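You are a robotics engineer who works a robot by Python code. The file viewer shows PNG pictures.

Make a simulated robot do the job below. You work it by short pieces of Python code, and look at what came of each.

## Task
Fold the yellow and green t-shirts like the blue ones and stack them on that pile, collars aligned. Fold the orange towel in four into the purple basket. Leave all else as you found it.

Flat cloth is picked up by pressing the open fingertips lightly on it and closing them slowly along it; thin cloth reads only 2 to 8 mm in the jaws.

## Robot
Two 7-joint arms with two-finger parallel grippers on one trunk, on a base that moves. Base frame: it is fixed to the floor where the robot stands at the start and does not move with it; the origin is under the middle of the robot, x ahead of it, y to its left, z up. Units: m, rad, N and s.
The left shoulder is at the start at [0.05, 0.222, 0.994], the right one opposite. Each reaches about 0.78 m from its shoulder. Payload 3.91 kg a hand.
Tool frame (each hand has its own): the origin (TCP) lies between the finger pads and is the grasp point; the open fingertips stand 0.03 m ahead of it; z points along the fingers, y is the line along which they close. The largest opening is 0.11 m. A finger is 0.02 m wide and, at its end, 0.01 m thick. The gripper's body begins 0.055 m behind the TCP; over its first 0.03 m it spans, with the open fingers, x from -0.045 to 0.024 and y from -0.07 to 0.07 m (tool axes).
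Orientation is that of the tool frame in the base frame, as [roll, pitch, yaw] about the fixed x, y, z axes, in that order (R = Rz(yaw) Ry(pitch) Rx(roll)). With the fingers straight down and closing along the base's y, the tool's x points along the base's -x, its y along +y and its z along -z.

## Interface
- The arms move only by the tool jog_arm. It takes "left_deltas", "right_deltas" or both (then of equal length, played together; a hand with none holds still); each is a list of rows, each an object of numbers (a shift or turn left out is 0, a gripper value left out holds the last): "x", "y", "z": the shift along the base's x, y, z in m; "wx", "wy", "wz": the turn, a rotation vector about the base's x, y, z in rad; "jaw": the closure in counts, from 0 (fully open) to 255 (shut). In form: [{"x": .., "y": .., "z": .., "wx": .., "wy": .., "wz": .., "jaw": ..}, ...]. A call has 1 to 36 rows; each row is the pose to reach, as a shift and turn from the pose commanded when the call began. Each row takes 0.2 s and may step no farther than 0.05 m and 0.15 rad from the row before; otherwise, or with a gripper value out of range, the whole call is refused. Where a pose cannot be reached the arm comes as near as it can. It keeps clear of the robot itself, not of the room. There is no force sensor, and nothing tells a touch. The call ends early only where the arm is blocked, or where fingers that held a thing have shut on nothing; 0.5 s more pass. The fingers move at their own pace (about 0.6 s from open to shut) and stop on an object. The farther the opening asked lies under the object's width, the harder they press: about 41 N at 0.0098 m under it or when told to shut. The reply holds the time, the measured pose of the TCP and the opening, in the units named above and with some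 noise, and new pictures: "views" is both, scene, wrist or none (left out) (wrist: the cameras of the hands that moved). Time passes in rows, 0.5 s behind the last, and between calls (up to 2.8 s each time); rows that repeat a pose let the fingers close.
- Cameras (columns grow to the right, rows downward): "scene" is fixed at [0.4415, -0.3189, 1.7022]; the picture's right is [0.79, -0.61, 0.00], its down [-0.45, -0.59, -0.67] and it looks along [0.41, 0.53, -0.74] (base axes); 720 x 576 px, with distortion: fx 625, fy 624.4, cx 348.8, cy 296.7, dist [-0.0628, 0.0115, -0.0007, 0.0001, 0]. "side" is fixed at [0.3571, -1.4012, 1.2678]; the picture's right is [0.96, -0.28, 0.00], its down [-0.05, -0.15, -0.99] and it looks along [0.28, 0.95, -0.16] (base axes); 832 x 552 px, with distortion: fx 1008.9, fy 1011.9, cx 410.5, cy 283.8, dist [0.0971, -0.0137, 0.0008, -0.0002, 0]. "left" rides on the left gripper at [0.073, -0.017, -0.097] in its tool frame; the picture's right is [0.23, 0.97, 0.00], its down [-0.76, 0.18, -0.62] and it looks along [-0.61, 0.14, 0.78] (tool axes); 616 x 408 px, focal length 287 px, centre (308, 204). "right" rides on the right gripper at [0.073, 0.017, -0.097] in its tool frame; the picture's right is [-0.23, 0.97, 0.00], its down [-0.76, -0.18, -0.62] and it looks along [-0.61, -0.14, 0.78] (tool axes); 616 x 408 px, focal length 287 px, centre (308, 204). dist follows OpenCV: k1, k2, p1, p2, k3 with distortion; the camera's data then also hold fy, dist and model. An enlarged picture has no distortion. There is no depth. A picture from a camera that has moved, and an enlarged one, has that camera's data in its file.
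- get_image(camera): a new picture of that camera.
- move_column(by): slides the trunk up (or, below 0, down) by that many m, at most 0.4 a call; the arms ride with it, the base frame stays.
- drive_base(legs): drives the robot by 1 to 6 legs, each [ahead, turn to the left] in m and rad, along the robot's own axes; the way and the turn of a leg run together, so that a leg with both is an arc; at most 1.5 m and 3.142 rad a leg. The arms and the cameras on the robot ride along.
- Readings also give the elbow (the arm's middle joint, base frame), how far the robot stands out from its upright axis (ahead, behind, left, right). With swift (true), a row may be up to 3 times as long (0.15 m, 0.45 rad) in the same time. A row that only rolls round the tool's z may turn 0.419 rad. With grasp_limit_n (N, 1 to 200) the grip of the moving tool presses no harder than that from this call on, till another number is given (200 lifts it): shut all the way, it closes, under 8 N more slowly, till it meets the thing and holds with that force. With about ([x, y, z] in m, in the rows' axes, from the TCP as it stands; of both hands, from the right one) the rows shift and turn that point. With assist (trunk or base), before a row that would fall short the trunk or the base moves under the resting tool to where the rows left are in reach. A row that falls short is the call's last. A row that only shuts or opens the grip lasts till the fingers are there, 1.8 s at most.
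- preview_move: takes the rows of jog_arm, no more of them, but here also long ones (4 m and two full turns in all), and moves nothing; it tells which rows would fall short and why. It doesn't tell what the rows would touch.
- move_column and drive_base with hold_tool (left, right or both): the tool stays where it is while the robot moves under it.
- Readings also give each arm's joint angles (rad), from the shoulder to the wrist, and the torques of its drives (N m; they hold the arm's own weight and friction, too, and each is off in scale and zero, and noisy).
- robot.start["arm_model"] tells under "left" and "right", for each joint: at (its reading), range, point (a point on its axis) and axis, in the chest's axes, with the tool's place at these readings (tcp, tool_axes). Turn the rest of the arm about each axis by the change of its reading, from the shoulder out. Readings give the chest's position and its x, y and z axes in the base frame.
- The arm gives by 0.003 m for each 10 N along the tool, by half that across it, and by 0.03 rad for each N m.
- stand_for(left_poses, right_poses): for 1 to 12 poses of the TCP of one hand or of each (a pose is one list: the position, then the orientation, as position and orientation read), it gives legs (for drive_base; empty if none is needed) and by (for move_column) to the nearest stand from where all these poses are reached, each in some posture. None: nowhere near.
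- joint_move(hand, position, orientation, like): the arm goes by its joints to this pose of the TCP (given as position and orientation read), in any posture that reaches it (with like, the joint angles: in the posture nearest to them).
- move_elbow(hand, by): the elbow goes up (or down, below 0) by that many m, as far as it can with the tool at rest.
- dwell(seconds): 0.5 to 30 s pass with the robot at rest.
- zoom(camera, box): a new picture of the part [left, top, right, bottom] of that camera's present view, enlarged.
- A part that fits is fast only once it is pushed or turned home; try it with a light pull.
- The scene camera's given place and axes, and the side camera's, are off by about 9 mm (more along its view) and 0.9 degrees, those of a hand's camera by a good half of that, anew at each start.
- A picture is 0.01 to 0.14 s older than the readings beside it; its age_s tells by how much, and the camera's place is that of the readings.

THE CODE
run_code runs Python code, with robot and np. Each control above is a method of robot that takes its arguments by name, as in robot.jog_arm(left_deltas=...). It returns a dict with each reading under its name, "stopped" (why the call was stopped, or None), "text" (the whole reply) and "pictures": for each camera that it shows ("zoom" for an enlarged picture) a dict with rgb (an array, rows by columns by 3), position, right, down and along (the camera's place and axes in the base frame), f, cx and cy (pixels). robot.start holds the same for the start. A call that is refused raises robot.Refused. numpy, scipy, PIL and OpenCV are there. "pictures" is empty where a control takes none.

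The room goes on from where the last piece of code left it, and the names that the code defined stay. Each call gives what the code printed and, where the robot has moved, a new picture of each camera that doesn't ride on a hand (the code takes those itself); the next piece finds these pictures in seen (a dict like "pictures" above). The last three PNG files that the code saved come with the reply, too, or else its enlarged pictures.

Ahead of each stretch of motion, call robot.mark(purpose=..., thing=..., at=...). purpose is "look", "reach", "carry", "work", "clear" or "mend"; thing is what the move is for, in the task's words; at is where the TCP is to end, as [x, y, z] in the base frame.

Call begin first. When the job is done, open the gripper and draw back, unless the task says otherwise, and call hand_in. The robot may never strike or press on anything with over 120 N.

Request:
begin()

```text
The code runs in /workdir/runs/start0.
t: 0.0
left_position: [0.3762, 0.2992, 1.0114]
left_orientation: [3.138, 0.002, -3.138]
left_finger_gap: 0.1102
left_joint angles: [-0.316, 2.265, 0.635, 1.806, 2.255, -1.607, 0.583]
left_joint torques: [4.89, 7.1, 6.23, -4.01, 0.05, 0.05, 0.03]
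left_elbow: [0.127, 0.443, 1.178]
right_position: [0.4028, -0.0233, 1.061]
right_orientation: [3.142, -0.002, -3.142]
right_finger_gap: 0.1102
right_joint angles: [2.351, 0.225, -1.791, 1.363, -0.826, 1.71, -2.037]
right_joint torques: [11.21, 2.6, 3.77, -2.1, 0.14, -0.1, 0.24]
right_elbow: [0.263, -0.27, 1.197]
trunk travel left (down, up): [-0.236, 0.247]
robot x, y, heading: [0.0034, 0.0001, 0.002]
stands out: [0.45, 0.29, 0.52, 0.34]
chest position: [0.0, 0.0, 0.9936]
chest axes: [[1.0, 0.0, 0.0], [0.0, 1.0, 0.0], [0.0, 0.0, 1.0]]
at 0 s; pictures: scene, side
```

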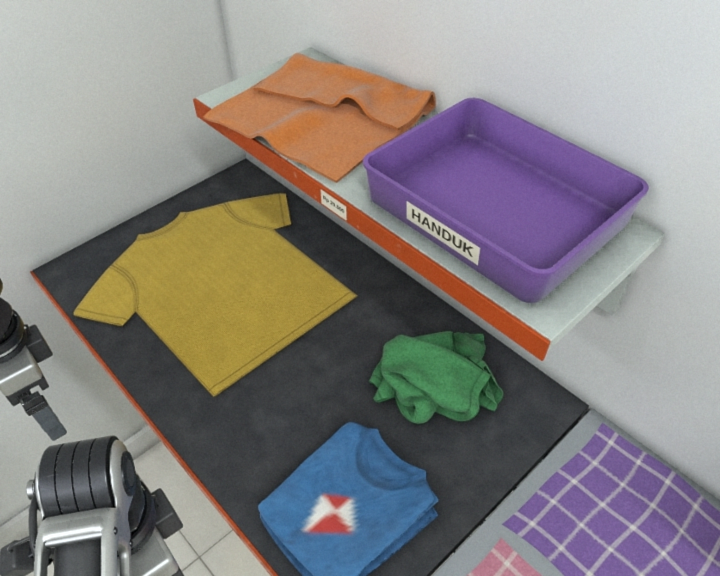

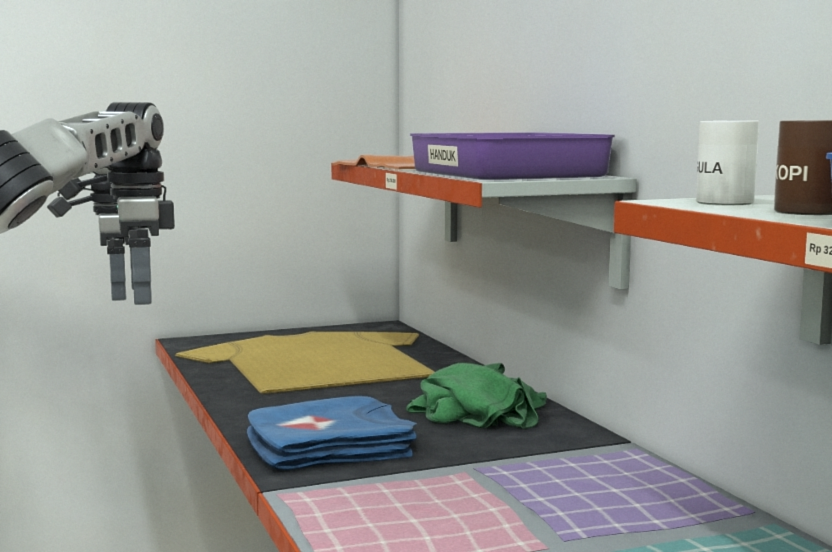

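```python
import numpy as np, cv2, json
from PIL import Image
print(robot.start.keys())
for k,v in robot.start.items():
    if k not in ('pictures','text'): print(k, v)
for k,p in robot.start['pictures'].items():
    print(k,{a:b for a,b in p.items() if a!='rgb'})
def save(p,name,s=1):
    im=Image.fromarray(p['rgb'] if isinstance(p,dict) else p)
    if s!=1: im=im.resize((int(im.width*s),int(im.height*s)),Image.LANCZOS)
    im.save(name)
L=robot.get_image(camera='left'); R=robot.get_image(camera='right')
print(L.keys())
save(L['pictures']['left'],'l.png',1.5); save(R['pictures']['right'],'r.png',1.5)
z=robot.zoom(camera='scene',box=[230,390,480,576])
save(z['pictures']['zoom'],'z.png')
print({a:b for a,b in z['pictures']['zoom'].items() if a!='rgb'}, z['pictures']['zoom']['rgb'].shape)
```

```text
dict_keys(['stopped', 'text', 't', 'left_position', 'left_orientation', 'left_finger_gap', 'left_joint angles', 'left_joint torques', 'left_elbow', 'right_position', 'right_orientation', 'right_finger_gap', 'right_joint angles', 'right_joint torques', 'right_elbow', 'trunk travel left (down, up)', 'robot x, y, heading', 'stands out', 'chest position', 'chest axes', 'pictures', 'arm_model'])
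stopped None
t 0.0
left_position [0.3762, 0.2992, 1.0114]
left_orientation [3.138, 0.002, -3.138]
left_finger_gap 0.1102
left_joint angles [-0.316, 2.265, 0.635, 1.806, 2.255, -1.607, 0.583]
left_joint torques [4.89, 7.1, 6.23, -4.01, 0.05, 0.05, 0.03]
left_elbow [0.127, 0.443, 1.178]
right_position [0.4028, -0.0233, 1.061]
right_orientation [3.142, -0.002, -3.142]
right_finger_gap 0.1102
right_joint angles [2.351, 0.225, -1.791, 1.363, -0.826, 1.71, -2.037]
right_joint torques [11.21, 2.6, 3.77, -2.1, 0.14, -0.1, 0.24]
right_elbow [0.263, -0.27, 1.197]
trunk travel left (down, up) [-0.236, 0.247]
robot x, y, heading [0.0034, 0.0001, 0.002]
stands out [0.45, 0.29, 0.52, 0.34]
chest position [0.0, 0.0, 0.9936]
chest axes [[1.0, 0.0, 0.0], [0.0, 1.0, 0.0], [0.0, 0.0, 1.0]]
arm_model {'left': {'at': [-0.31521, 2.26474, 0.6346, 1.80659, 2.25497, -1.60727, 0.58346], 'range': [[-1.15192, 2.96706], [-0.40143, 2.56563], [-2.56563, 2.56563], [0.03491, 2.51327], [-2.86234, 2.86234], [-2.00713, 2.00713], [-3.00197, 3.00197]], 'point': [[0.05, 0.1578, 0.0], [0.05, 0.2222, 0.0], [0.0677, 0.2909, 0.0543], [0.1272, 0.4434, 0.1846], [0.2122, 0.4061, 0.2007], [0.3759, 0.2987, 0.2078], [0.376, 0.2989, 0.1528]], 'axis': [[0.0, -1.0, 0.0], [0.9507, 0.0, -0.31], [-0.1983, -0.7687, -0.6081], [0.3717, 0.5151, -0.7723], [-0.8355, 0.5482, -0.0365], [-0.5485, -0.8361, -0.0033], [-0.0018, -0.0027, 1.0]], 'slides': [False, False, False, False, False, False, False], 'tcp': [0.3762, 0.2992, 0.0178], 'tool_axes': [[-1.0, -0.0029, -0.0018], [-0.0029, 1.0, 0.0027], [0.0018, 0.0027, -1.0]]}, 'right': {'at': [2.35026, 0.22567, -1.79071, 1.36328, -0.82572, 1.71095, -2.03662], 'range': [[-1.15192, 2.96706], [-0.40143, 2.56563], [-2.56563, 2.56563], [0.03491, 2.51327], [-2.86234, 2.86234], [-2.00713, 2.00713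], [-3.00197, 3.00197]], 'point': [[0.05, -0.1578, 0.0], [0.05, -0.2222, 0.0], [0.1119, -0.2422, 0.0612], [0.2625, -0.2698, 0.2038], [0.3158, -0.1966, 0.2301], [0.4029, -0.0233, 0.2574], [0.4029, -0.0233, 0.2024]], 'axis': [[0.0, -1.0, 0.0], [0.7029, 0.0, -0.7113], [0.6933, -0.2238, 0.685], [-0.6512, 0.2127, 0.7285], [0.4449, 0.8846, 0.1395], [-0.8934, 0.4492, 0.0009], [-0.0009, 0.0002, -1.0]], 'slides': [False, False, False, False, False, False, False], 'tcp': [0.4028, -0.0233, 0.0674], 'tool_axes': [[-1.0, 0.0001, 0.0009], [0.0001, 1.0, 0.0002], [-0.0009, 0.0002, -1.0]]}}
scene {'position': array([ 0.4415, -0.3189,  1.7022]), 'right': array([ 0.7924, -0.61  ,  0.    ]), 'down': array([-0.4542, -0.5899, -0.6676]), 'along': array([ 0.4073,  0.529 , -0.7445]), 'f': 625.0, 'cx': 348.8, 'cy': 296.7, 'fy': 624.4, 'dist': array([-0.0628,  0.0115, -0.0007,  0.0001,  0.    ]), 'model': 'radial', 'age_s': 0.033}
right {'position': array([ 0.3297, -0.0077,  1.1571]), 'right': array([2.275e-01, 9.737e-01, 3.000e-04]), 'down': array([ 0.7618, -0.1781,  0.6228]), 'along': array([ 0.6066, -0.1415, -0.7824]), 'f': 287.3, 'cx': 308.0, 'cy': 204.0, 'age_s': 0.03}
left {'position': array([0.3025, 0.2824, 1.1097]), 'right': array([-0.2296,  0.9733,  0.0022]), 'down': array([0.7597, 0.1778, 0.6256]), 'along': array([ 0.6085,  0.1454, -0.7802]), 'f': 287.3, 'cx': 308.0, 'cy': 204.0, 'age_s': 0.034}
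side {'position': array([ 0.3571, -1.4012,  1.2678]), 'right': array([ 0.9601, -0.2795,  0.    ]), 'down': array([-0.0451, -0.1548, -0.9869]), 'along': array([ 0.2759,  0.9476, -0.1613]), 'f': 1008.9, 'cx': 410.5, 'cy': 283.8, 'fy': 1011.9, 'dist': array([ 0.0971, -0.0137,  0.0008, -0.0002,  0.    ]), 'model': 'radial', 'age_s': 0.037}
dict_keys(['stopped', 'text', 'taken', 'pictures'])
{'position': array([ 0.4415, -0.3189,  1.7022]), 'right': array([ 0.7924, -0.61  ,  0.    ]), 'down': array([-0.4542, -0.5899, -0.6676]), 'along': array([ 0.4073,  0.529 , -0.7445]), 'f': 1772.0, 'cx': 341.9, 'cy': -246.2, 'age_s': 0.033} (579, 720, 3)
at 0 s; pictures: l.png, r.png, z.png
```

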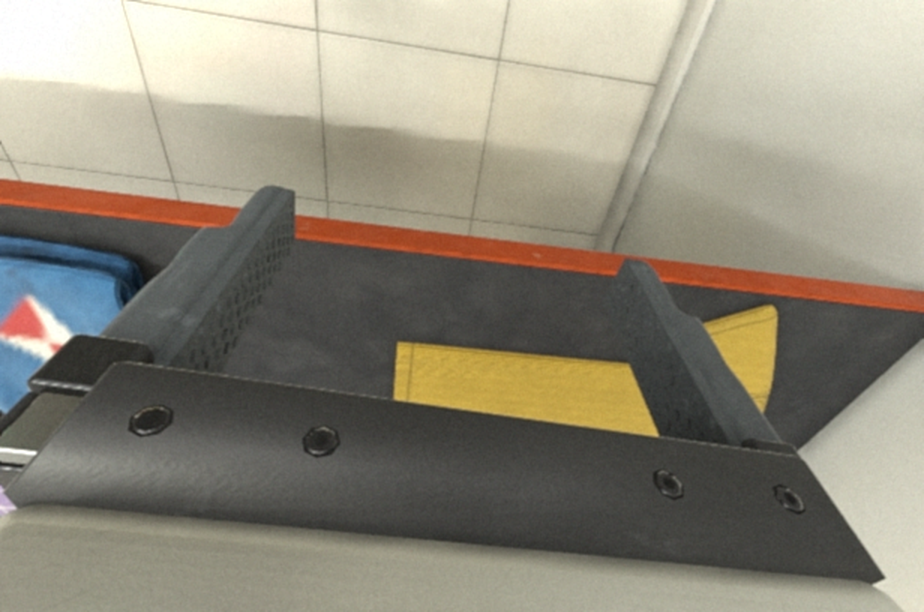

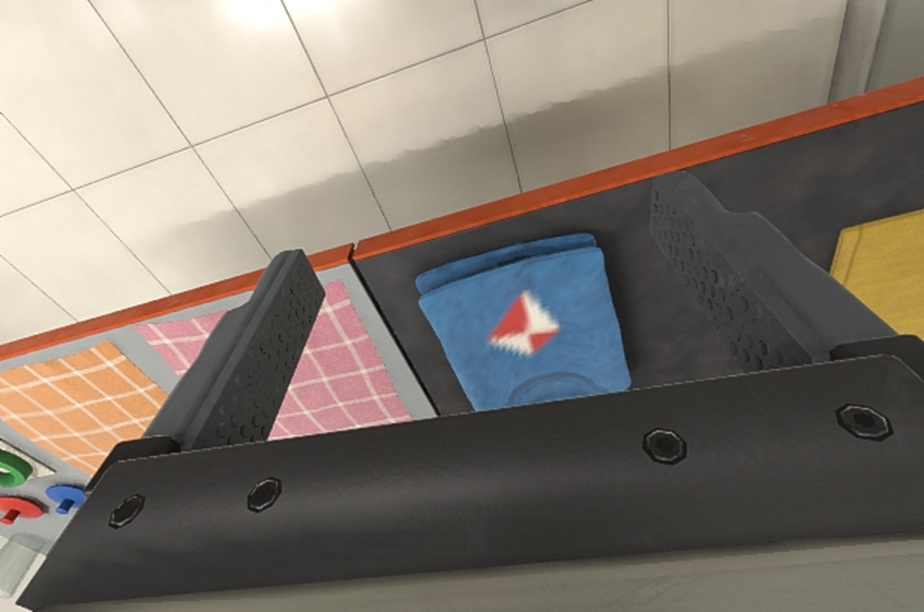

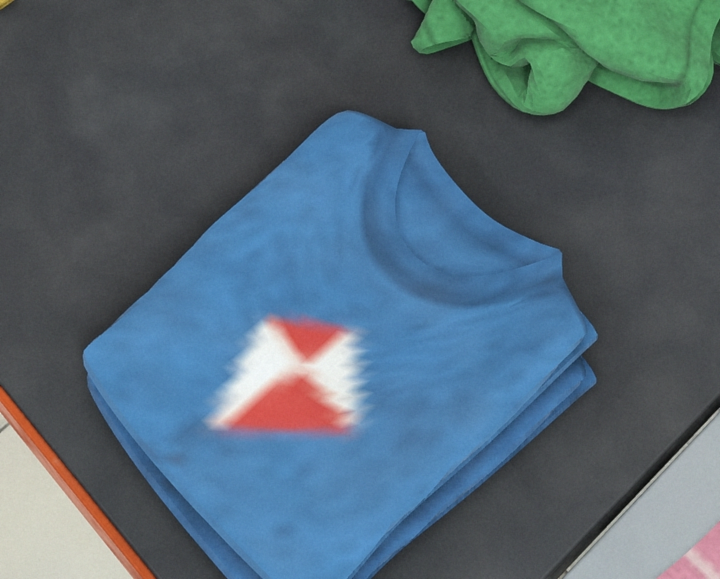

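```python
Z={}
def zoom(cam,box,name):
    z=robot.zoom(camera=cam,box=box)['pictures']['zoom']; save(z,name); Z[name]=z; return z
zoom('scene',[60,170,370,410],'zy.png')
zoom('scene',[350,310,520,440],'zg.png')
zoom('scene',[185,35,455,200],'zo.png')
```

```text
at 0 s; pictures: zy.png, zg.png, zo.png
```

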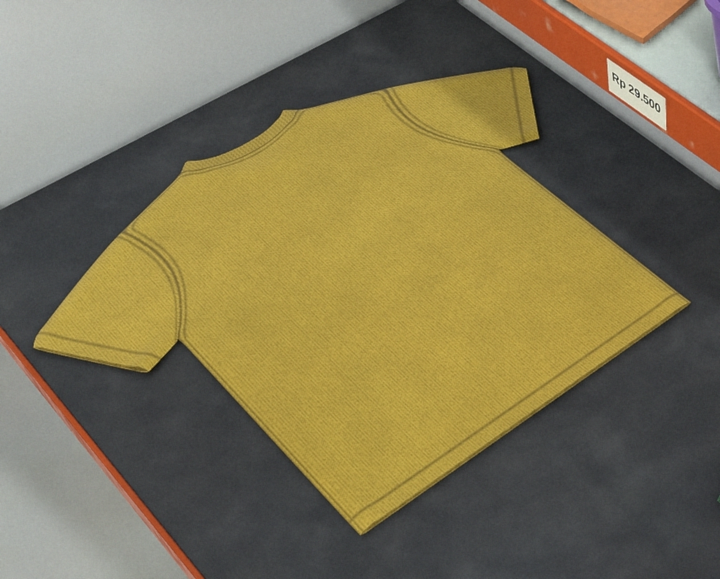

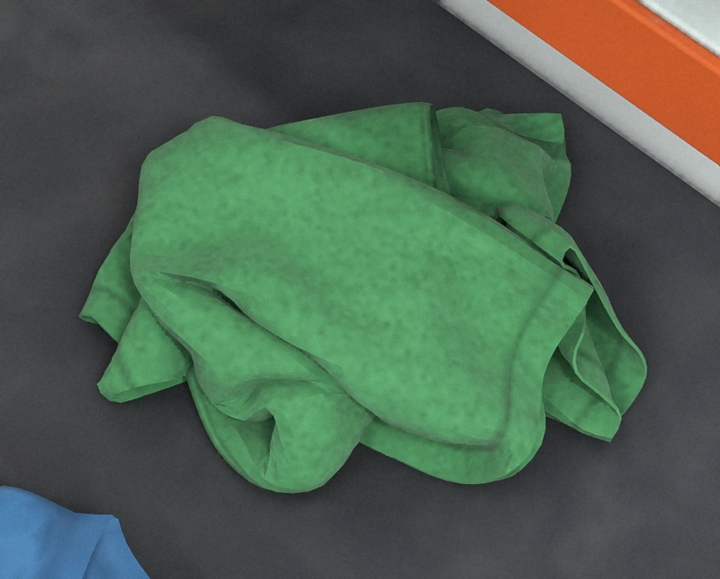

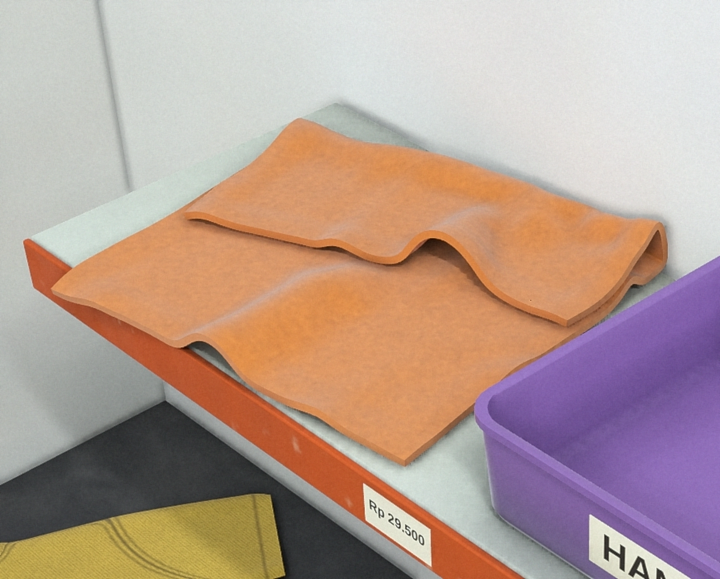

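```python
zoom('side',[230,380,440,490],'sb.png')
zoom('side',[390,345,570,445],'sg.png')
zoom('side',[320,115,520,215],'so.png')
```

```text
at 0 s; pictures: sb.png, sg.png, so.png
```

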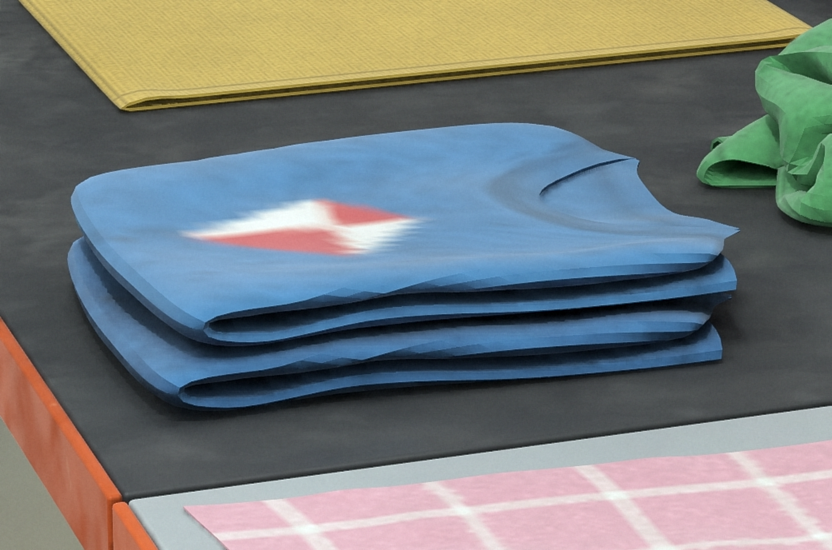

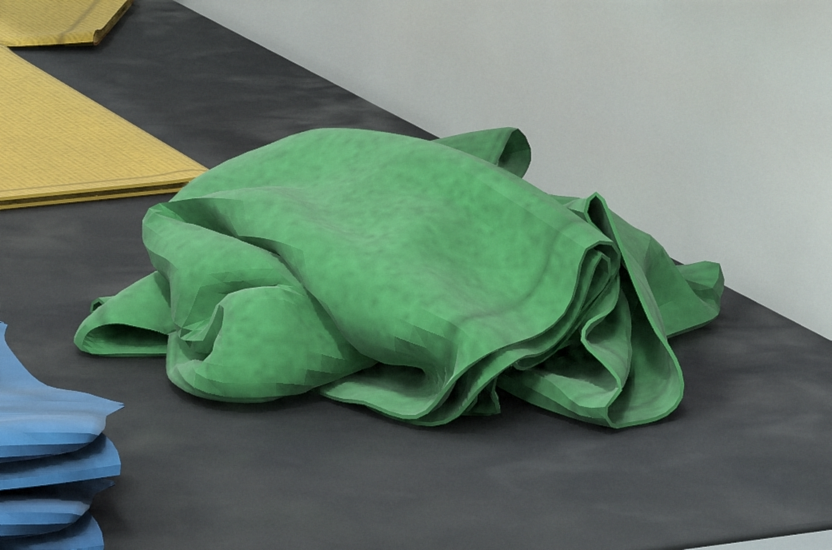

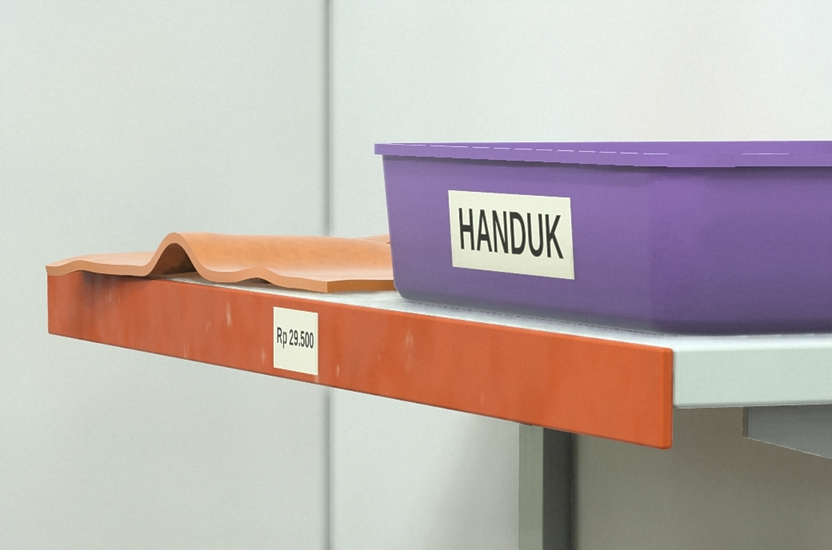

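```python
def ray(p,uv):
    u,v=uv
    fy=p.get('fy',p['f'])
    x=(u-p['cx'])/p['f']; y=(v-p['cy'])/fy
    if 'dist' in p and p['dist'] is not None:
        K=np.array([[p['f'],0,p['cx']],[0,fy,p['cy']],[0,0,1.]])
        x,y=cv2.undistortPoints(np.array([[[u,v]]],float),K,np.array(p['dist'],float))[0,0]
    d=x*np.array(p['right'])+y*np.array(p['down'])+np.array(p['along'])
    return np.array(p['position'],float), d/np.linalg.norm(d)
def onz(p,uv,z):
    o,d=ray(p,uv); return o+d*(z-o[2])/d[2]
def proj(p,P):
    P=np.atleast_2d(np.array(P,float)); q=P-np.array(p['position'])
    X=q@np.array(p['right']);Y=q@np.array(p['down']);Zz=q@np.array(p['along'])
    x=X/Zz;y=Y/Zz
    if 'dist' in p and p['dist'] is not None:
        k1,k2,p1,p2,k3=p['dist']; r2=x*x+y*y; f=1+k1*r2+k2*r2*r2+k3*r2**3
        x,y=x*f+2*p1*x*y+p2*(r2+2*x*x), y*f+p1*(r2+2*y*y)+2*p2*x*y
    uv=np.stack([p['f']*x+p['cx'],p.get('fy',p['f'])*y+p['cy']],1)
    uv[Zz<=0.01]=-1e4
    return uv
def tri(*obs):
    A=np.zeros((3,3));b=np.zeros(3);rs=[ray(p,uv) for p,uv in obs]
    for o,d in rs:
        M=np.eye(3)-np.outer(d,d);A+=M;b+=M@o
    P=np.linalg.solve(A,b)
    return P.round(4),[round(float(np.linalg.norm(np.cross(P-o,d))),4) for o,d in rs]
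S0=robot.start['pictures']; sc=S0['scene']; sd=S0['side']; l0=L['pictures']['left']; r0=R['pictures']['right']
print('table near-left corner',tri((sc,(31,272)),(sd,(156,340))))
print('table far-left corner',tri((sc,(246,158)),(sd,(399,321))))
print('table far-right corner',tri((sc,(589,407)),(sd,(631,443))))
print('yellow hem near',tri((sc,(215,396)),(sd,(261,393)),(l0,(398/1.5,342/1.5)),(r0,(840/1.5,229/1.5))))
print('yellow hem near LR',tri((l0,(398/1.5,342/1.5)),(r0,(840/1.5,229/1.5))))
print('yellow sleeve near',tri((sc,(74,314)),(sd,(177,354)),(l0,(776/1.5,306/1.5))))
print('table near-right',tri((sd,(260,492)),(r0,(353/1.5,259/1.5))))
print('shelf near-right',tri((sc,(550,341)),(sd,(482,182))))
print('shelf near-left',tri((sc,(194,98)),(sd,(332,164))))
print('shelf far-right',tri((sc,(664,235)),(sd,(637,179))))
print('towel near right',tri((Z['zo.png'],(405,462)),(Z['so.png'],(328,282))))
print('towel near left',tri((Z['zo.png'],(52,290)),(Z['so.png'],(47,267))))
print('blue collar R',tri((Z['zg.png'],(115,515)),(Z['sb.png'],(637,160))))
print('blue collar',tri((z['pictures']['zoom'],(560,251)),(Z['sb.png'],(738,230))))
```

```text
table near-left corner (array([0.4446, 0.7689, 0.8034]), [0.0169, 0.0169])
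table far-left corner (array([0.9908, 0.8199, 0.8083]), [0.0154, 0.0154])
table far-right corner (array([ 1.0788, -0.1238,  0.8079]), [0.016, 0.016])
yellow hem near (array([0.5979, 0.2863, 0.8028]), [0.0185, 0.0163, 0.0031, 0.0027])
yellow hem near LR (array([0.5974, 0.2887, 0.803 ]), [0.0018, 0.0018])
yellow sleeve near (array([0.475 , 0.6094, 0.8061]), [0.0167, 0.0138, 0.0047])
table near-right (array([ 0.5213, -0.162 ,  0.7997]), [0.0037, 0.0037])
shelf near-right (array([ 0.8361, -0.1313,  1.19  ]), [0.0112, 0.0112])
shelf near-left (array([0.7731, 0.5267, 1.1848]), [0.013, 0.013])
shelf far-right (array([ 1.0749, -0.1102,  1.1896]), [0.0107, 0.0107])
towel near right (array([0.8171, 0.2104, 1.1939]), [0.0115, 0.0115])
towel near left (array([0.7571, 0.4622, 1.1889]), [0.0118, 0.0118])
blue collar R (array([0.7634, 0.0482, 0.8378]), [0.0158, 0.0158])
blue collar (array([ 0.7748, -0.0503,  0.8381]), [0.0157, 0.0157])
at 0 s; pictures: none, as the robot has not moved
```

```python
zoom('side',[70,200,220,320],'sf.png')
zoom('scene',[0,340,130,450],'cf.png')
zoom('side',[140,305,460,415],'sy.png')
```

```text
at 0 s; pictures: sf.png, cf.png, sy.png
```

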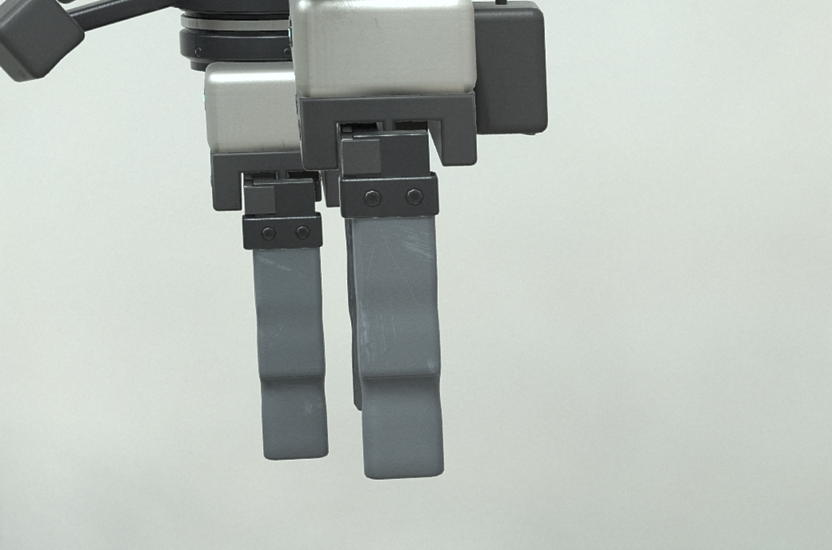

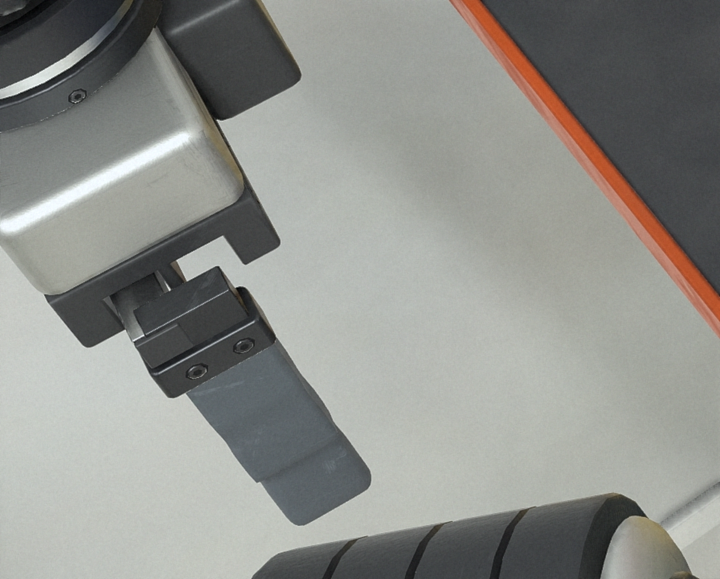

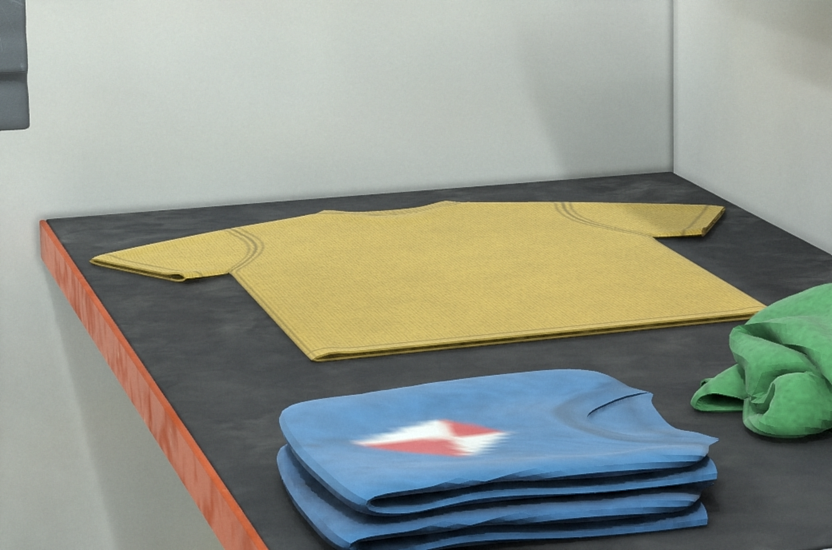

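```python
from scipy.optimize import least_squares
from scipy.spatial.transform import Rotation as Rot
Z['zb']=z['pictures']['zoom']
zl=zoom('left',[240,180,560,320],'zl.png'); zr=zoom('right',[200,130,450,300],'zr.png')
```

```text
at 0 s; pictures: zl.png, zr.png
```

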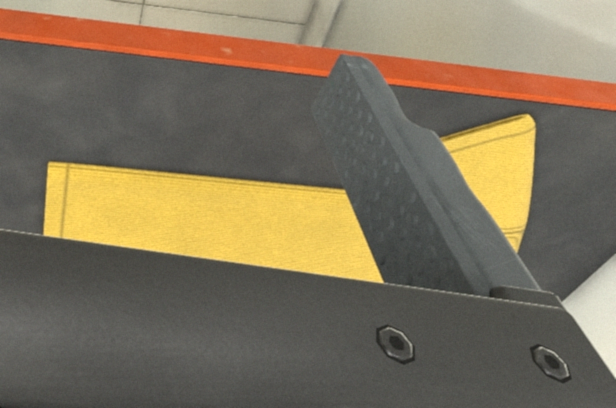

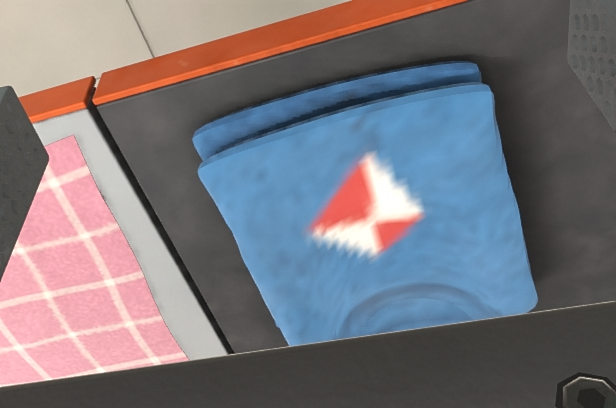

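```python
def corr(p,c):
    q=dict(p); Rm=Rot.from_rotvec(c[3:]).as_matrix()
    q['position']=np.array(p['position'])+c[:3]
    for k in('right','down','along'): q[k]=Rm@np.array(p[k])
    return q
def corr_hand(p,c):
    # correction in camera axes
    B=np.stack([p['right'],p['down'],p['along']],1)
    return corr(p,np.r_[B@c[:3],B@c[3:]])
pts={
'tnl':[('scene',sc,(31,272)),('side',Z['sy.png'],(46,220))],
'tfl':[('scene',Z['zo.png'],(164,401)),('side',Z['sy.png'],(672,172))],
'tfr':[('scene',sc,(589,407)),('side',sd,(631,443))],
'tnr':[('side',Z['sb.png'],(124,499)),('right',zr,(98,105))],
'pink':[('side',Z['sb.png'],(184,506)),('right',zr,(74,135))],
'yh':[('scene',Z['zy.png'],(361,533)),('side',Z['sy.png'],(314,360)),('left',zl,(48,162)),('right',r0,(840/1.5,229/1.5))],
'ys':[('scene',Z['zy.png'],(34,345)),('side',Z['sy.png'],(90,261)),('left',zl,(531,115))],
'ys2':[('scene',Z['zy.png'],(526,68)),('side',Z['sy.png'],(724,206))],
'yc1':[('scene',Z['zy.png'],(186,161)),('side',Z['sy.png'],(322,210))],
'yc2':[('scene',Z['zy.png'],(283,110)),('side',Z['sy.png'],(446,201))],
'ya':[('scene',Z['zy.png'],(179,339)),('side',Z['sy.png'],(231,273))],
'ya2':[('scene',Z['zy.png'],(501,149)),('side',Z['sy.png'],(654,237))],
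'logo':[('scene',Z['zb'],(306,366)),('side',Z['sb.png'],(336,227)),('right',zr,(374,219))],
'bc':[('scene',Z['zb'],(560,251)),('side',Z['sb.png'],(738,230))],
'bc2':[('scene',Z['zb'],(424,130)),('side',Z['sb.png'],(637,160))],
'snr':[('scene',sc,(550,341)),('side',Z['so.png'],(672,348))],
'snl':[('scene',Z['zo.png'],(24,241)),('side',sd,(332,164))],
'sfr':[('scene',sc,(664,235)),('side',sd,(637,179))],
'lab':[('scene',Z['zo.png'],(364,485)),('side',Z['so.png'],(273,307))],
'lab2':[('scene',Z['zo.png'],(431,567)),('side',Z['so.png'],(318,375))],
'hl':[('scene',Z['zo.png'],(589,514)),('side',Z['so.png'],(448,190))],
'tw':[('scene',Z['zo.png'],(405,461)),('side',Z['so.png'],(328,281))],
}
known=[('scene',Z['cf.png'],(335,507),(0.3762,0.2342,0.9814)),('side',Z['sf.png'],(296,459),(0.3762,0.2342,0.9814)),('side',Z['sf.png'],(404,478),(0.4028,-0.0883,1.031))]
cams=['scene','side','left','right']
names=list(pts)
def cp(cam,p,x):
    c=x[6*cams.index(cam):6*cams.index(cam)+6]
    return corr(p,c) if cam in('scene','side') else corr_hand(p,c)
def res(x):
    r=[]
    for i,cam in enumerate(cams):
        s=1 if i<2 else .55
        r+=list(x[6*i:6*i+3]/(0.007*s))+list(x[6*i+3:6*i+6]/(0.011*s))
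    P={n:x[24+3*i:27+3*i] for i,n in enumerate(names)}
    for n in names:
        for cam,p,uv in pts[n]:
            sig={'scene':0.0012,'side':0.0008,'left':0.003,'right':0.003}[cam]
            r+=list((proj(cp(cam,p,x),P[n])[0]-uv)/p['f']/sig)
    for cam,p,uv,W in known:
        r+=list((proj(cp(cam,p,x),W)[0]-uv)/p['f']/0.001)
    for a in('tfl','tfr','tnr'): r.append((P[a][2]-P['tnl'][2])/0.001)
    for a in('ys','ys2','yc1','yc2','ya','ya2','yh'): r.append((P[a][2]-P['tnl'][2]-0.004)/0.002)
    for a in('snl','sfr'): r.append((P[a][2]-P['snr'][2])/0.002)
    return np.array(r)
x0=np.r_[np.zeros(24),np.concatenate([tri(*[(p,uv) for c,p,uv in pts[n]])[0] for n in names])]
sol=least_squares(res,x0,loss='soft_l1'); X=sol.x
print(sol.cost); print(X[:24].reshape(4,6).round(4))
for i,n in enumerate(names): print(n,X[24+3*i:27+3*i].round(4))
print(np.abs(res(X)).round(1))
```

```text
7.518417581422459
[[-0.0021 -0.0002 -0.0017  0.0066  0.0153 -0.0063]
 [ 0.0086  0.0005 -0.0019 -0.0013 -0.0005 -0.0066]
 [-0.0013 -0.0001  0.0013  0.0003 -0.002   0.0027]
 [-0.0035  0.0042 -0.0001 -0.0035 -0.0022 -0.0017]]
tnl [0.4537 0.7887 0.7963]
tfl [1.004  0.8365 0.7963]
tfr [ 1.0837 -0.1241  0.7962]
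tnr [ 0.5355 -0.1687  0.7962]
pink [ 0.5513 -0.1905  0.8001]
yh [0.6023 0.2863 0.8002]
ys [0.4801 0.6176 0.7996]
ys2 [0.9995 0.6573 0.8016]
yc1 [0.6771 0.7455 0.8005]
yc2 [0.7826 0.7537 0.8003]
ya [0.5782 0.5473 0.7999]
ya2 [0.9155 0.5744 0.8   ]
logo [ 0.6362 -0.0141  0.8322]
bc [ 0.7792 -0.0468  0.8285]
bc2 [0.7689 0.053  0.8281]
snr [ 0.8442 -0.1299  1.1791]
snl [0.7852 0.5406 1.1769]
sfr [ 1.0843 -0.1111  1.1786]
lab [0.8084 0.2277 1.1747]
lab2 [0.8131 0.1791 1.1507]
hl [0.8398 0.096  1.2242]
tw [0.8286 0.2193 1.1851]
[0.3 0.  0.2 0.6 1.4 0.6 1.2 0.1 0.3 0.1 0.  0.6 0.3 0.  0.3 0.1 0.3 0.5
 0.9 1.1 0.  0.6 0.4 0.3 0.6 0.4 1.  0.3 0.3 0.2 0.4 0.1 0.2 0.2 0.2 0.3
 0.  0.  0.  0.1 0.1 0.1 0.1 0.2 0.4 0.  0.  0.3 0.  0.3 0.1 0.1 0.4 0.2
 0.2 0.1 0.1 0.2 0.5 0.  0.5 0.6 0.3 0.1 0.4 0.1 0.1 0.  0.1 0.  0.2 0.
 0.2 0.2 0.2 0.2 0.3 0.2 0.3 0.2 0.1 0.2 0.4 0.1 0.2 0.1 0.2 0.1 0.4 0.2
 0.5 0.1 0.1 0.1 0.2 0.5 0.  0.  0.1 0.8 0.5 0.4 0.7 0.4 0.  0.  0.  0.
 0.1 0.1 0.1 0.1 0.  0.  0.  0.  0.1 0.1 0.2 0.1 0.3 0.2 0.1 0.1 0.  0.3
 0.  0.1 0.  0.3 0.6 0.1 0.  0.2 0.1 0.1 1.1 0.3]
at 0 s; pictures: none, as the robot has not moved
```

```python
CAL=X[:24].copy()
def C(cam,p): return cp(cam,p,CAL)
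ZT=0.796; ZS=1.178
def topdown(p,z,x0,x1,y0,y1,ppm=900,grid=0.05,name=None):
    # up = +x, left = +y
    H=int((x1-x0)*ppm);W=int((y1-y0)*ppm)
    xs=x1-(np.arange(H)+.5)/ppm; ys=y1-(np.arange(W)+.5)/ppm
    XX,YY=np.meshgrid(xs,ys,indexing='ij')
    uv=proj(p,np.stack([XX.ravel(),YY.ravel(),np.full(XX.size,z)],1)).astype(np.float32).reshape(H,W,2)
    im=cv2.remap(np.ascontiguousarray(p['rgb']),uv[...,0],uv[...,1],cv2.INTER_CUBIC)
    if grid:
        ov=im.copy()
        for gx in np.arange(np.ceil(x0/grid)*grid,x1,grid):
            r=int((x1-gx)*ppm); cv2.line(ov,(0,r),(W,r),(255,255,255),1)
        for gy in np.arange(np.ceil(y0/grid)*grid,y1,grid):
            c=int((y1-gy)*ppm); cv2.line(ov,(c,0),(c,H),(255,255,255),1)
        im=cv2.addWeighted(ov,.25,im,.75,0)
        for gx in np.arange(np.ceil(x0/grid)*grid,x1,grid):
            cv2.putText(im,'%.2f'%gx,(2,int((x1-gx)*ppm)-2),0,.38,(255,60,60),1,cv2.LINE_AA)
        for gy in np.arange(np.ceil(y0/grid)*grid,y1,grid):
            cv2.putText(im,'%.2f'%gy,(int((y1-gy)*ppm)-14,H-4),0,.38,(255,60,60),1,cv2.LINE_AA)
    if name: save(im,name)
    return im
topdown(C('scene',sc),0.80,0.40,1.12,-0.25,0.88,name='td.png')
topdown(C('scene',sc),1.185,0.72,1.12,-0.18,0.6,ppm=1200,name='ts.png')
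topdown(C('scene',Z['zb']),0.83,0.52,0.82,-0.17,0.15,ppm=2000,name='tb.png')
y=C('scene',Z['zy.png'])
for n,uv in dict(hemN=(361,533),hemF=(690,302),pitN=(179,339),pitF=(501,149),cuffN1=(34,345),cuffN2=(149,372),cuffF1=(526,68),cuffF2=(538,139),colN=(186,161),colF=(283,110),shN=(122,232),shF=(385,90)).items():
    print(n,onz(y,uv,0.80).round(3))
```

```text
hemN [0.602 0.287 0.8  ]
hemF [0.935 0.314 0.8  ]
pitN [0.578 0.547 0.8  ]
pitF [0.916 0.575 0.8  ]
cuffN1 [0.481 0.617 0.8  ]
cuffN2 [0.543 0.53  0.8  ]
cuffF1 [1.001 0.659 0.8  ]
cuffF2 [0.951 0.564 0.8  ]
colN [0.678 0.746 0.8  ]
colF [0.783 0.754 0.8  ]
shN [0.592 0.696 0.8  ]
shF [0.875 0.718 0.8  ]
at 0 s; pictures: td.png, ts.png, tb.png
```

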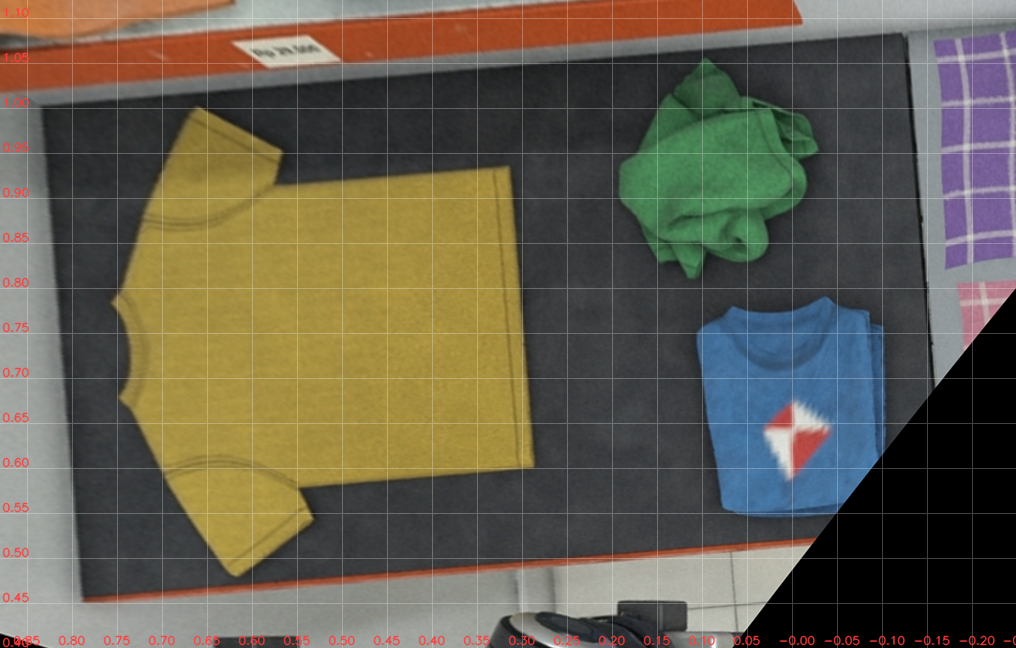

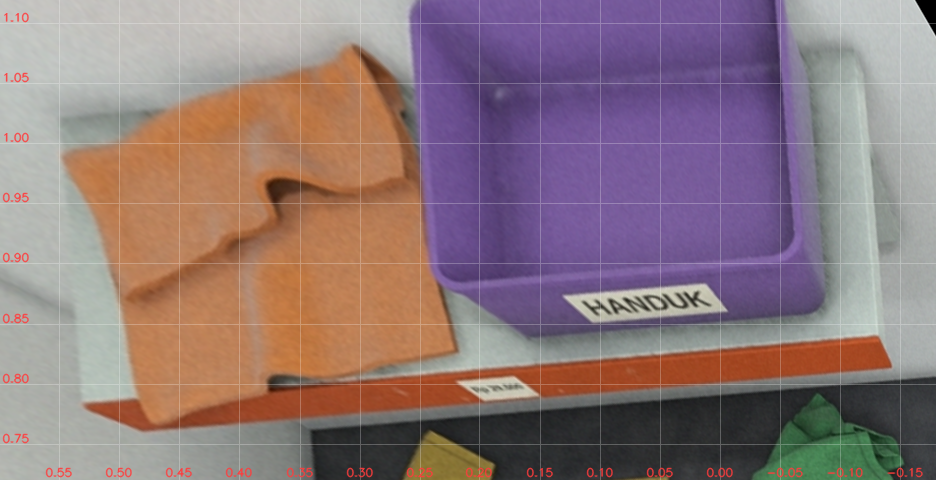

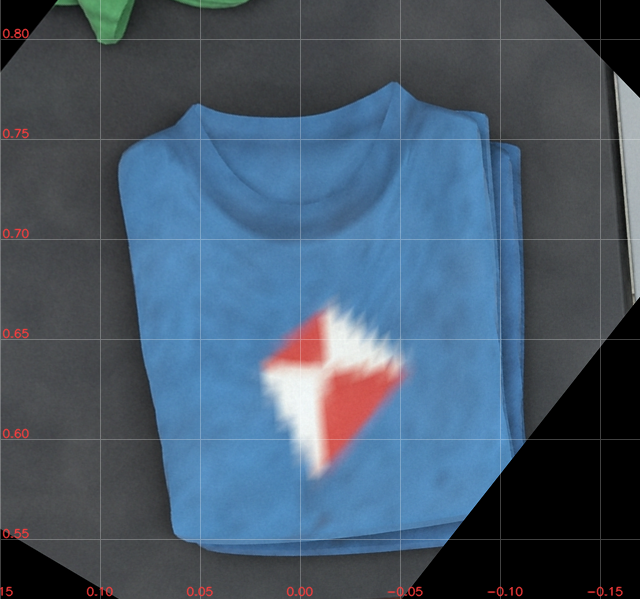

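```python
TH=0.0851; O=np.array([0.5355,-0.1687]); A=np.array([np.cos(TH),np.sin(TH),0]); B=np.array([-np.sin(TH),np.cos(TH),0]); UP=np.array([0,0,1.])
def W(a,b,h=0): return np.array([O[0],O[1],ZT])+a*A+b*B+h*UP
def T(P):
    q=np.array(P,float)-np.array([O[0],O[1],ZT]); return np.array([q@A,q@B,q[2]])
lc=C('left',l0)
for uv in[(615,245),(715,0),(598,235),(685,0)]:
    print('floor/wall',T(onz(lc,(uv[0]/1.5,uv[1]/1.5),0.0)).round(3),T(onz(lc,(uv[0]/1.5,uv[1]/1.5),0.08)).round(3))
print('corner',T(tri((C('scene',sc),(222,20)),(C('side',sd),(398,60)))[0]))
s_=C('side',sd);c_=C('scene',sc)
def ona(p,uv,a):
    o,d=ray(p,uv); t=(a-T(o)[0])/(d@A); return T(o+d*t)
def onb(p,uv,b):
    o,d=ray(p,uv); t=(b-T(o)[1])/(d@B); return T(o+d*t)
print('corner side',ona(s_,(398,100),0.555),'scene',ona(c_,(225,40),0.555))
print('brackets',ona(s_,(452,241),0.54),ona(s_,(620,289),0.54),ona(s_,(612,232),0.54))
print('shelf',T([0.8442,-0.1299,1.1791]),T([0.7852,0.5406,1.1769]),ona(s_,(482,207),0.31))
AM=robot.start['arm_model']
def fk(hand,q):
    m=AM[hand]; Rm=np.eye(3); t=np.zeros(3); P=[]
    for i in range(7):
        p=np.array(m['point'][i]); ax=np.array(m['axis'][i]); ax=ax/np.linalg.norm(ax)
        P.append(Rm@p+t)
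        Ri=Rot.from_rotvec(ax*(q[i]-m['at'][i])).as_matrix()
        t=t+Rm@(p-Ri@p); Rm=Rm@Ri
    return Rm@np.array(m['tcp'])+t, Rm@np.array(m['tool_axes']).T, np.array(P)
print(fk('left',robot.start['left_joint angles']))
pv=robot.preview_move(left_deltas=[{'x':0.1,'z':-0.1}]); print(pv)
```

```text
floor/wall [ 0.393  1.013 -0.796] [ 0.351  0.974 -0.716]
floor/wall [-0.205  1.007 -0.796] [-0.204  0.968 -0.716]
floor/wall [ 0.368  0.952 -0.796] [ 0.327  0.917 -0.716]
floor/wall [-0.196  0.944 -0.796] [-0.196  0.91  -0.716]
corner [0.35543254 0.55820925 0.5563    ]
corner side [0.555      0.97023145 0.50734276] scene [0.555      0.97182293 0.29688578]
brackets [0.54       0.62688904 0.22577043] [0.54       0.02403144 0.22402224] [0.54       0.04993967 0.30419129]
shelf [0.31088077 0.01242092 0.3831    ] [0.30908498 0.68550934 0.3809    ] [0.31       0.00866488 0.35155413]
(array([0.37638965, 0.29913533, 0.01776274]), array([[-1.00000085, -0.00256987,  0.00183035],
       [-0.0025702 ,  1.00000148,  0.00247556],
       [-0.00182888,  0.00247608, -1.00000053]]), array([[0.05      , 0.1578    , 0.        ],
       [0.05      , 0.2222    , 0.        ],
       [0.06774844, 0.29088515, 0.05430298],
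       [0.12736071, 0.443344  , 0.18459981],
       [0.2123685 , 0.40605603, 0.20068655],
       [0.37608392, 0.29867796, 0.20776284],
       [0.37618558, 0.29886562, 0.1527628 ]]))
{'stopped': None, 'text': 'every row is in reach', 'every row is in reach': '', 'pictures': {}}
at 0 s; pictures: scene, side
```

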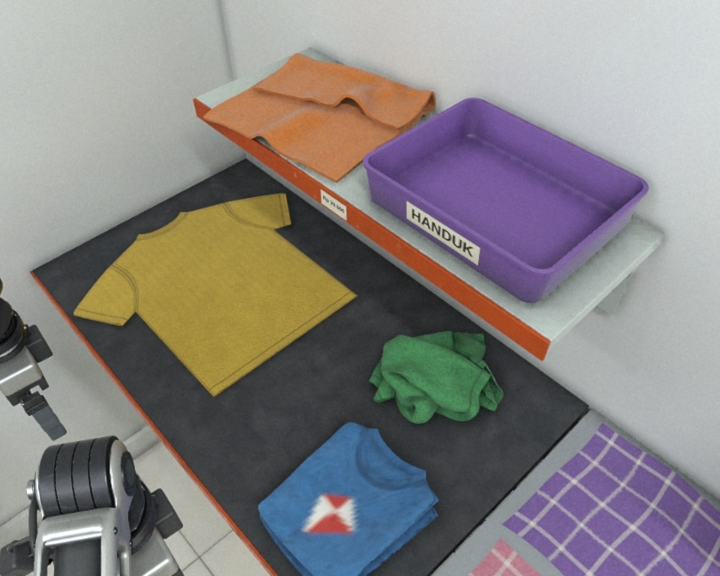

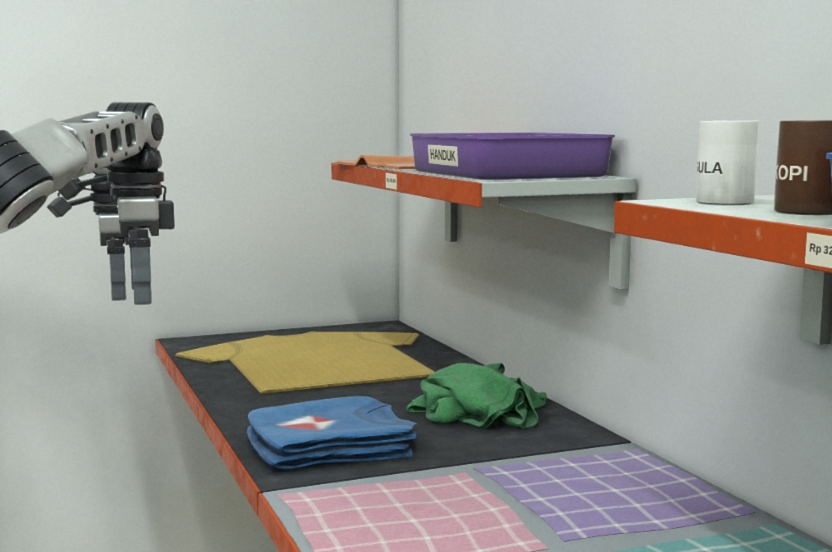

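```python
RT=Rot.from_euler('z',TH).as_matrix(); R0=np.diag([-1.,1,-1])
def ori(psi=0,tilt=0,lean=0):
    # degrees; psi: heading of the hand in table axes, tilt: fingers point toward that heading, lean: about the heading
    return RT@Rot.from_euler('z',psi,degrees=True).as_matrix()@Rot.from_euler('x',lean,degrees=True).as_matrix()@Rot.from_euler('y',-tilt,degrees=True).as_matrix()@R0
def tcp_of(tip,Rm): return W(*tip)-0.03*Rm[:,2]
def fkj(hand,q):
    m=AM[hand]; Rm=np.eye(3); t=np.zeros(3); P=[];AX=[]
    for i in range(7):
        p=np.array(m['point'][i]); ax=np.array(m['axis'][i]); ax=ax/np.linalg.norm(ax)
        P.append(Rm@p+t); AX.append(Rm@ax)
        Ri=cv2.Rodrigues(ax*(q[i]-m['at'][i]))[0]
        t=t+Rm@(p-Ri@p); Rm=Rm@Ri
    e=Rm@np.array(m['tcp'])+t; P=np.array(P);AX=np.array(AX)
    J=np.r_[np.cross(AX,e-P).T,AX.T]
    return e,Rm@np.array(m['tool_axes']).T,P,J
def ikstep(hand,q,p,Rm,it=40,margin=0.02):
    rg=np.array(AM[hand]['range']); q=np.array(q,float)
    for _ in range(it):
        e,Rc,P,J=fkj(hand,q)
        err=np.r_[p-e,0.3*cv2.Rodrigues(Rm@Rc.T)[0].ravel()]
        if np.linalg.norm(err)<3e-4: break
        J=J.copy();J[3:]*=0.3; free=np.ones(7,bool)
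        for k in range(3):
            Jf=J*free; dq=Jf.T@np.linalg.solve(Jf@Jf.T+1e-4*np.eye(6),err)
            bad=((q+dq<rg[:,0]+margin)&(dq<0)|(q+dq>rg[:,1]-margin)&(dq>0))&free
            if not bad.any(): break
            free&=~bad
        dq*=min(1,0.3/max(1e-9,np.abs(dq).max())); q=np.clip(q+dq,rg[:,0]+margin,rg[:,1]-margin)
    return q,np.linalg.norm(err),P
def chest(a,b,hd,z):
    return np.r_[W(a,b)[:2],z], Rot.from_euler('z',TH+np.radians(hd)).as_matrix()
def simpath(hand,q,ch,poses,n=8,verbose=True):
    c,Rc=ch; e,Rm,_,_=fkj(hand,q); prev=(e,Rm); out=[]
    for tip,Rw in poses:
        p=Rc.T@(tcp_of(tip,Rw)-c); Rl=Rc.T@Rw; rv=Rot.from_matrix(Rl@prev[1].T).as_rotvec(); eb=-9; em=0
        for s in np.linspace(0,1,n+1)[1:]:
            q,er,P=ikstep(hand,q,prev[0]+s*(p-prev[0]),Rot.from_rotvec(s*rv).as_matrix()@prev[1]); eb=max(eb,T(Rc@P[3]+c)[1]); em=max(em,er)
        prev=(p,Rl); out.append(q)
        if verbose: print(hand[0],np.round(tip,2),'err %.3f'%em,'q',q.round(2),'elb',T(Rc@P[3]+c).round(2),'maxb %.2f'%eb,'wr',T(Rc@P[5]+c).round(2))
    return out
LP=[((0.055,0.75,0),ori(90)),((0.18,0.75,0.1),ori(90)),((0.31,0.75,0.01),ori(90)),((0.49,0.75,0),ori(0,35)),((0.24,0.75,0.02),ori(0,35)),((0.345,0.86,0),ori(0,20)),((0.345,0.47,0.02),ori(0,20))]
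RP=[((0.117,0.465,0),ori(90)),((0.18,0.465,0.06),ori(90)),((0.25,0.465,0.01),ori(90)),((0.425,0.465,0),ori(45,30)),((0.3,0.465,0.01),ori(45,30)),((0.2,0.86,0),ori(70,35)),((0.2,0.47,0.02),ori(70,10))]
for st in[(-0.24,0.5,0,1.1)]:
    ch=chest(*st)
    simpath('left',robot.start['left_joint angles'],ch,LP); print()
    ql=np.array(robot.start['right_joint angles'])*np.array([1,1,1,1,1,1,1]); 
    simpath('right',robot.start['right_joint angles'],ch,RP)
rng=np.random.default_rng(0)
def allik(hand,ch,tip,Rw,n=40):
    c,Rc=ch; rg=np.array(AM[hand]['range']); S=[]
    for _ in range(n):
        q,er,P=ikstep(hand,rng.uniform(rg[:,0],rg[:,1]),Rc.T@(tcp_of(tip,Rw)-c),Rc.T@Rw,it=80)
        if er<1e-3: S.append((q,T(Rc@P[3]+c)))
    S.sort(key=lambda s:s[1][1]); return S
for q,e in allik('left',ch,(0.055,0.75,0.05),ori(90),60): print(q.round(2),e.round(2))
```

```text
l [0.06 0.75 0.  ] err 0.000 q [-0.78  2.53  0.18  2.36  1.52 -0.56  2.88] elb [-0.    0.89  0.46] maxb 0.95 wr [0.05 0.75 0.22]
l [0.18 0.75 0.1 ] err 0.000 q [-0.72  2.5   0.45  1.91  2.14 -0.96  2.27] elb [-0.02  0.89  0.48] maxb 0.90 wr [0.18 0.75 0.32]
l [0.31 0.75 0.01] err 0.047 q [-1.12  2.54  0.63  1.47  2.08 -0.92  2.1 ] elb [0.04 0.88 0.4 ] maxb 0.89 wr [0.27 0.77 0.25]
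l [0.49 0.75 0.  ] err 0.118 q [-1.12  2.54  0.54  1.44  1.5  -0.36  0.96] elb [0.04 0.88 0.4 ] maxb 0.88 wr [0.27 0.8  0.24]
l [0.24 0.75 0.02] err 0.093 q [-1.04  2.33  0.5   2.12  0.69 -0.73  1.76] elb [0.   0.93 0.4 ] maxb 0.93 wr [0.11 0.75 0.2 ]
l [0.34 0.86 0.  ] err 0.012 q [-1.11  2.51  0.35  1.37  2.16 -0.49  0.32] elb [0.04 0.89 0.4 ] maxb 0.93 wr [0.26 0.86 0.21]
l [0.34 0.47 0.02] err 0.196 q [-1.11  2.51  0.94  1.92  1.43 -0.75  1.3 ] elb [0.04 0.89 0.4 ] maxb 0.89 wr [0.17 0.66 0.29]

r [0.12 0.46 0.  ] err 0.025 q [ 1.74  0.29 -2.05  1.99 -1.64  1.12 -2.98] elb [0.1  0.21 0.35] maxb 0.22 wr [0.09 0.47 0.22]
r [0.18 0.46 0.06] err 0.074 q [ 1.67  0.33 -1.86  1.91 -1.7   1.31 -2.98] elb [0.1  0.2  0.33] maxb 0.21 wr [0.12 0.48 0.25]
r [0.25 0.46 0.01] err 0.111 q [ 1.67  0.29 -1.86  1.78 -1.73  1.29 -2.98] elb [0.1  0.21 0.33] maxb 0.21 wr [0.15 0.48 0.25]
r [0.42 0.46 0.  ] err 0.103 q [ 1.49  0.26 -1.86  1.06 -1.63  0.71 -2.98] elb [0.1  0.22 0.28] maxb 0.22 wr [0.31 0.4  0.19]
r [0.3  0.46 0.01] err 0.059 q [ 1.63  0.47 -1.99  1.59 -1.77  0.69 -2.68] elb [0.08 0.16 0.31] maxb 0.21 wr [0.22 0.39 0.2 ]
r [0.2  0.86 0.  ] err 0.078 q [ 1.36 -0.32 -1.78  1.04 -1.86  0.67 -2.83] elb [0.07 0.39 0.2 ] maxb 0.39 wr [0.14 0.67 0.18]
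r [0.2  0.47 0.02] err 0.047 q [ 1.79  0.42 -2.05  1.75 -1.52  0.99 -2.97] elb [0.08 0.16 0.29] maxb 0.40 wr [0.18 0.42 0.24]
[-0.56  2.48  0.18  2.4  -1.36  0.66 -0.48] [-0.05  0.9   0.49]
[-0.58  2.44  0.2   2.4  -1.39  0.71 -0.47] [-0.05  0.91  0.49]
[-0.71  2.17  0.43  2.4  -1.52  1.   -0.42] [-0.06  0.96  0.42]
[ 0.56  1.09 -0.59  2.4  -1.84  1.88 -0.51] [-0.1   0.98  0.19]
[ 2.27  1.11 -2.51  2.4  -1.58  1.17 -0.42] [-0.07  0.98  0.38]
[ 0.6   1.12 -0.65  2.4  -1.82  1.84 -0.5 ] [-0.1   0.98  0.2 ]
[ 0.66  1.15 -0.71  2.4  -1.81  1.81 -0.5 ] [-0.1   0.99  0.21]
[ 0.72  1.17 -0.79  2.4   1.35 -1.77  2.66] [-0.09  0.99  0.22]
[ 1.27  1.27 -1.39  2.4   1.43 -1.56  2.69] [-0.09  1.    0.28]
at 0 s; pictures: none, as the robot has not moved
```

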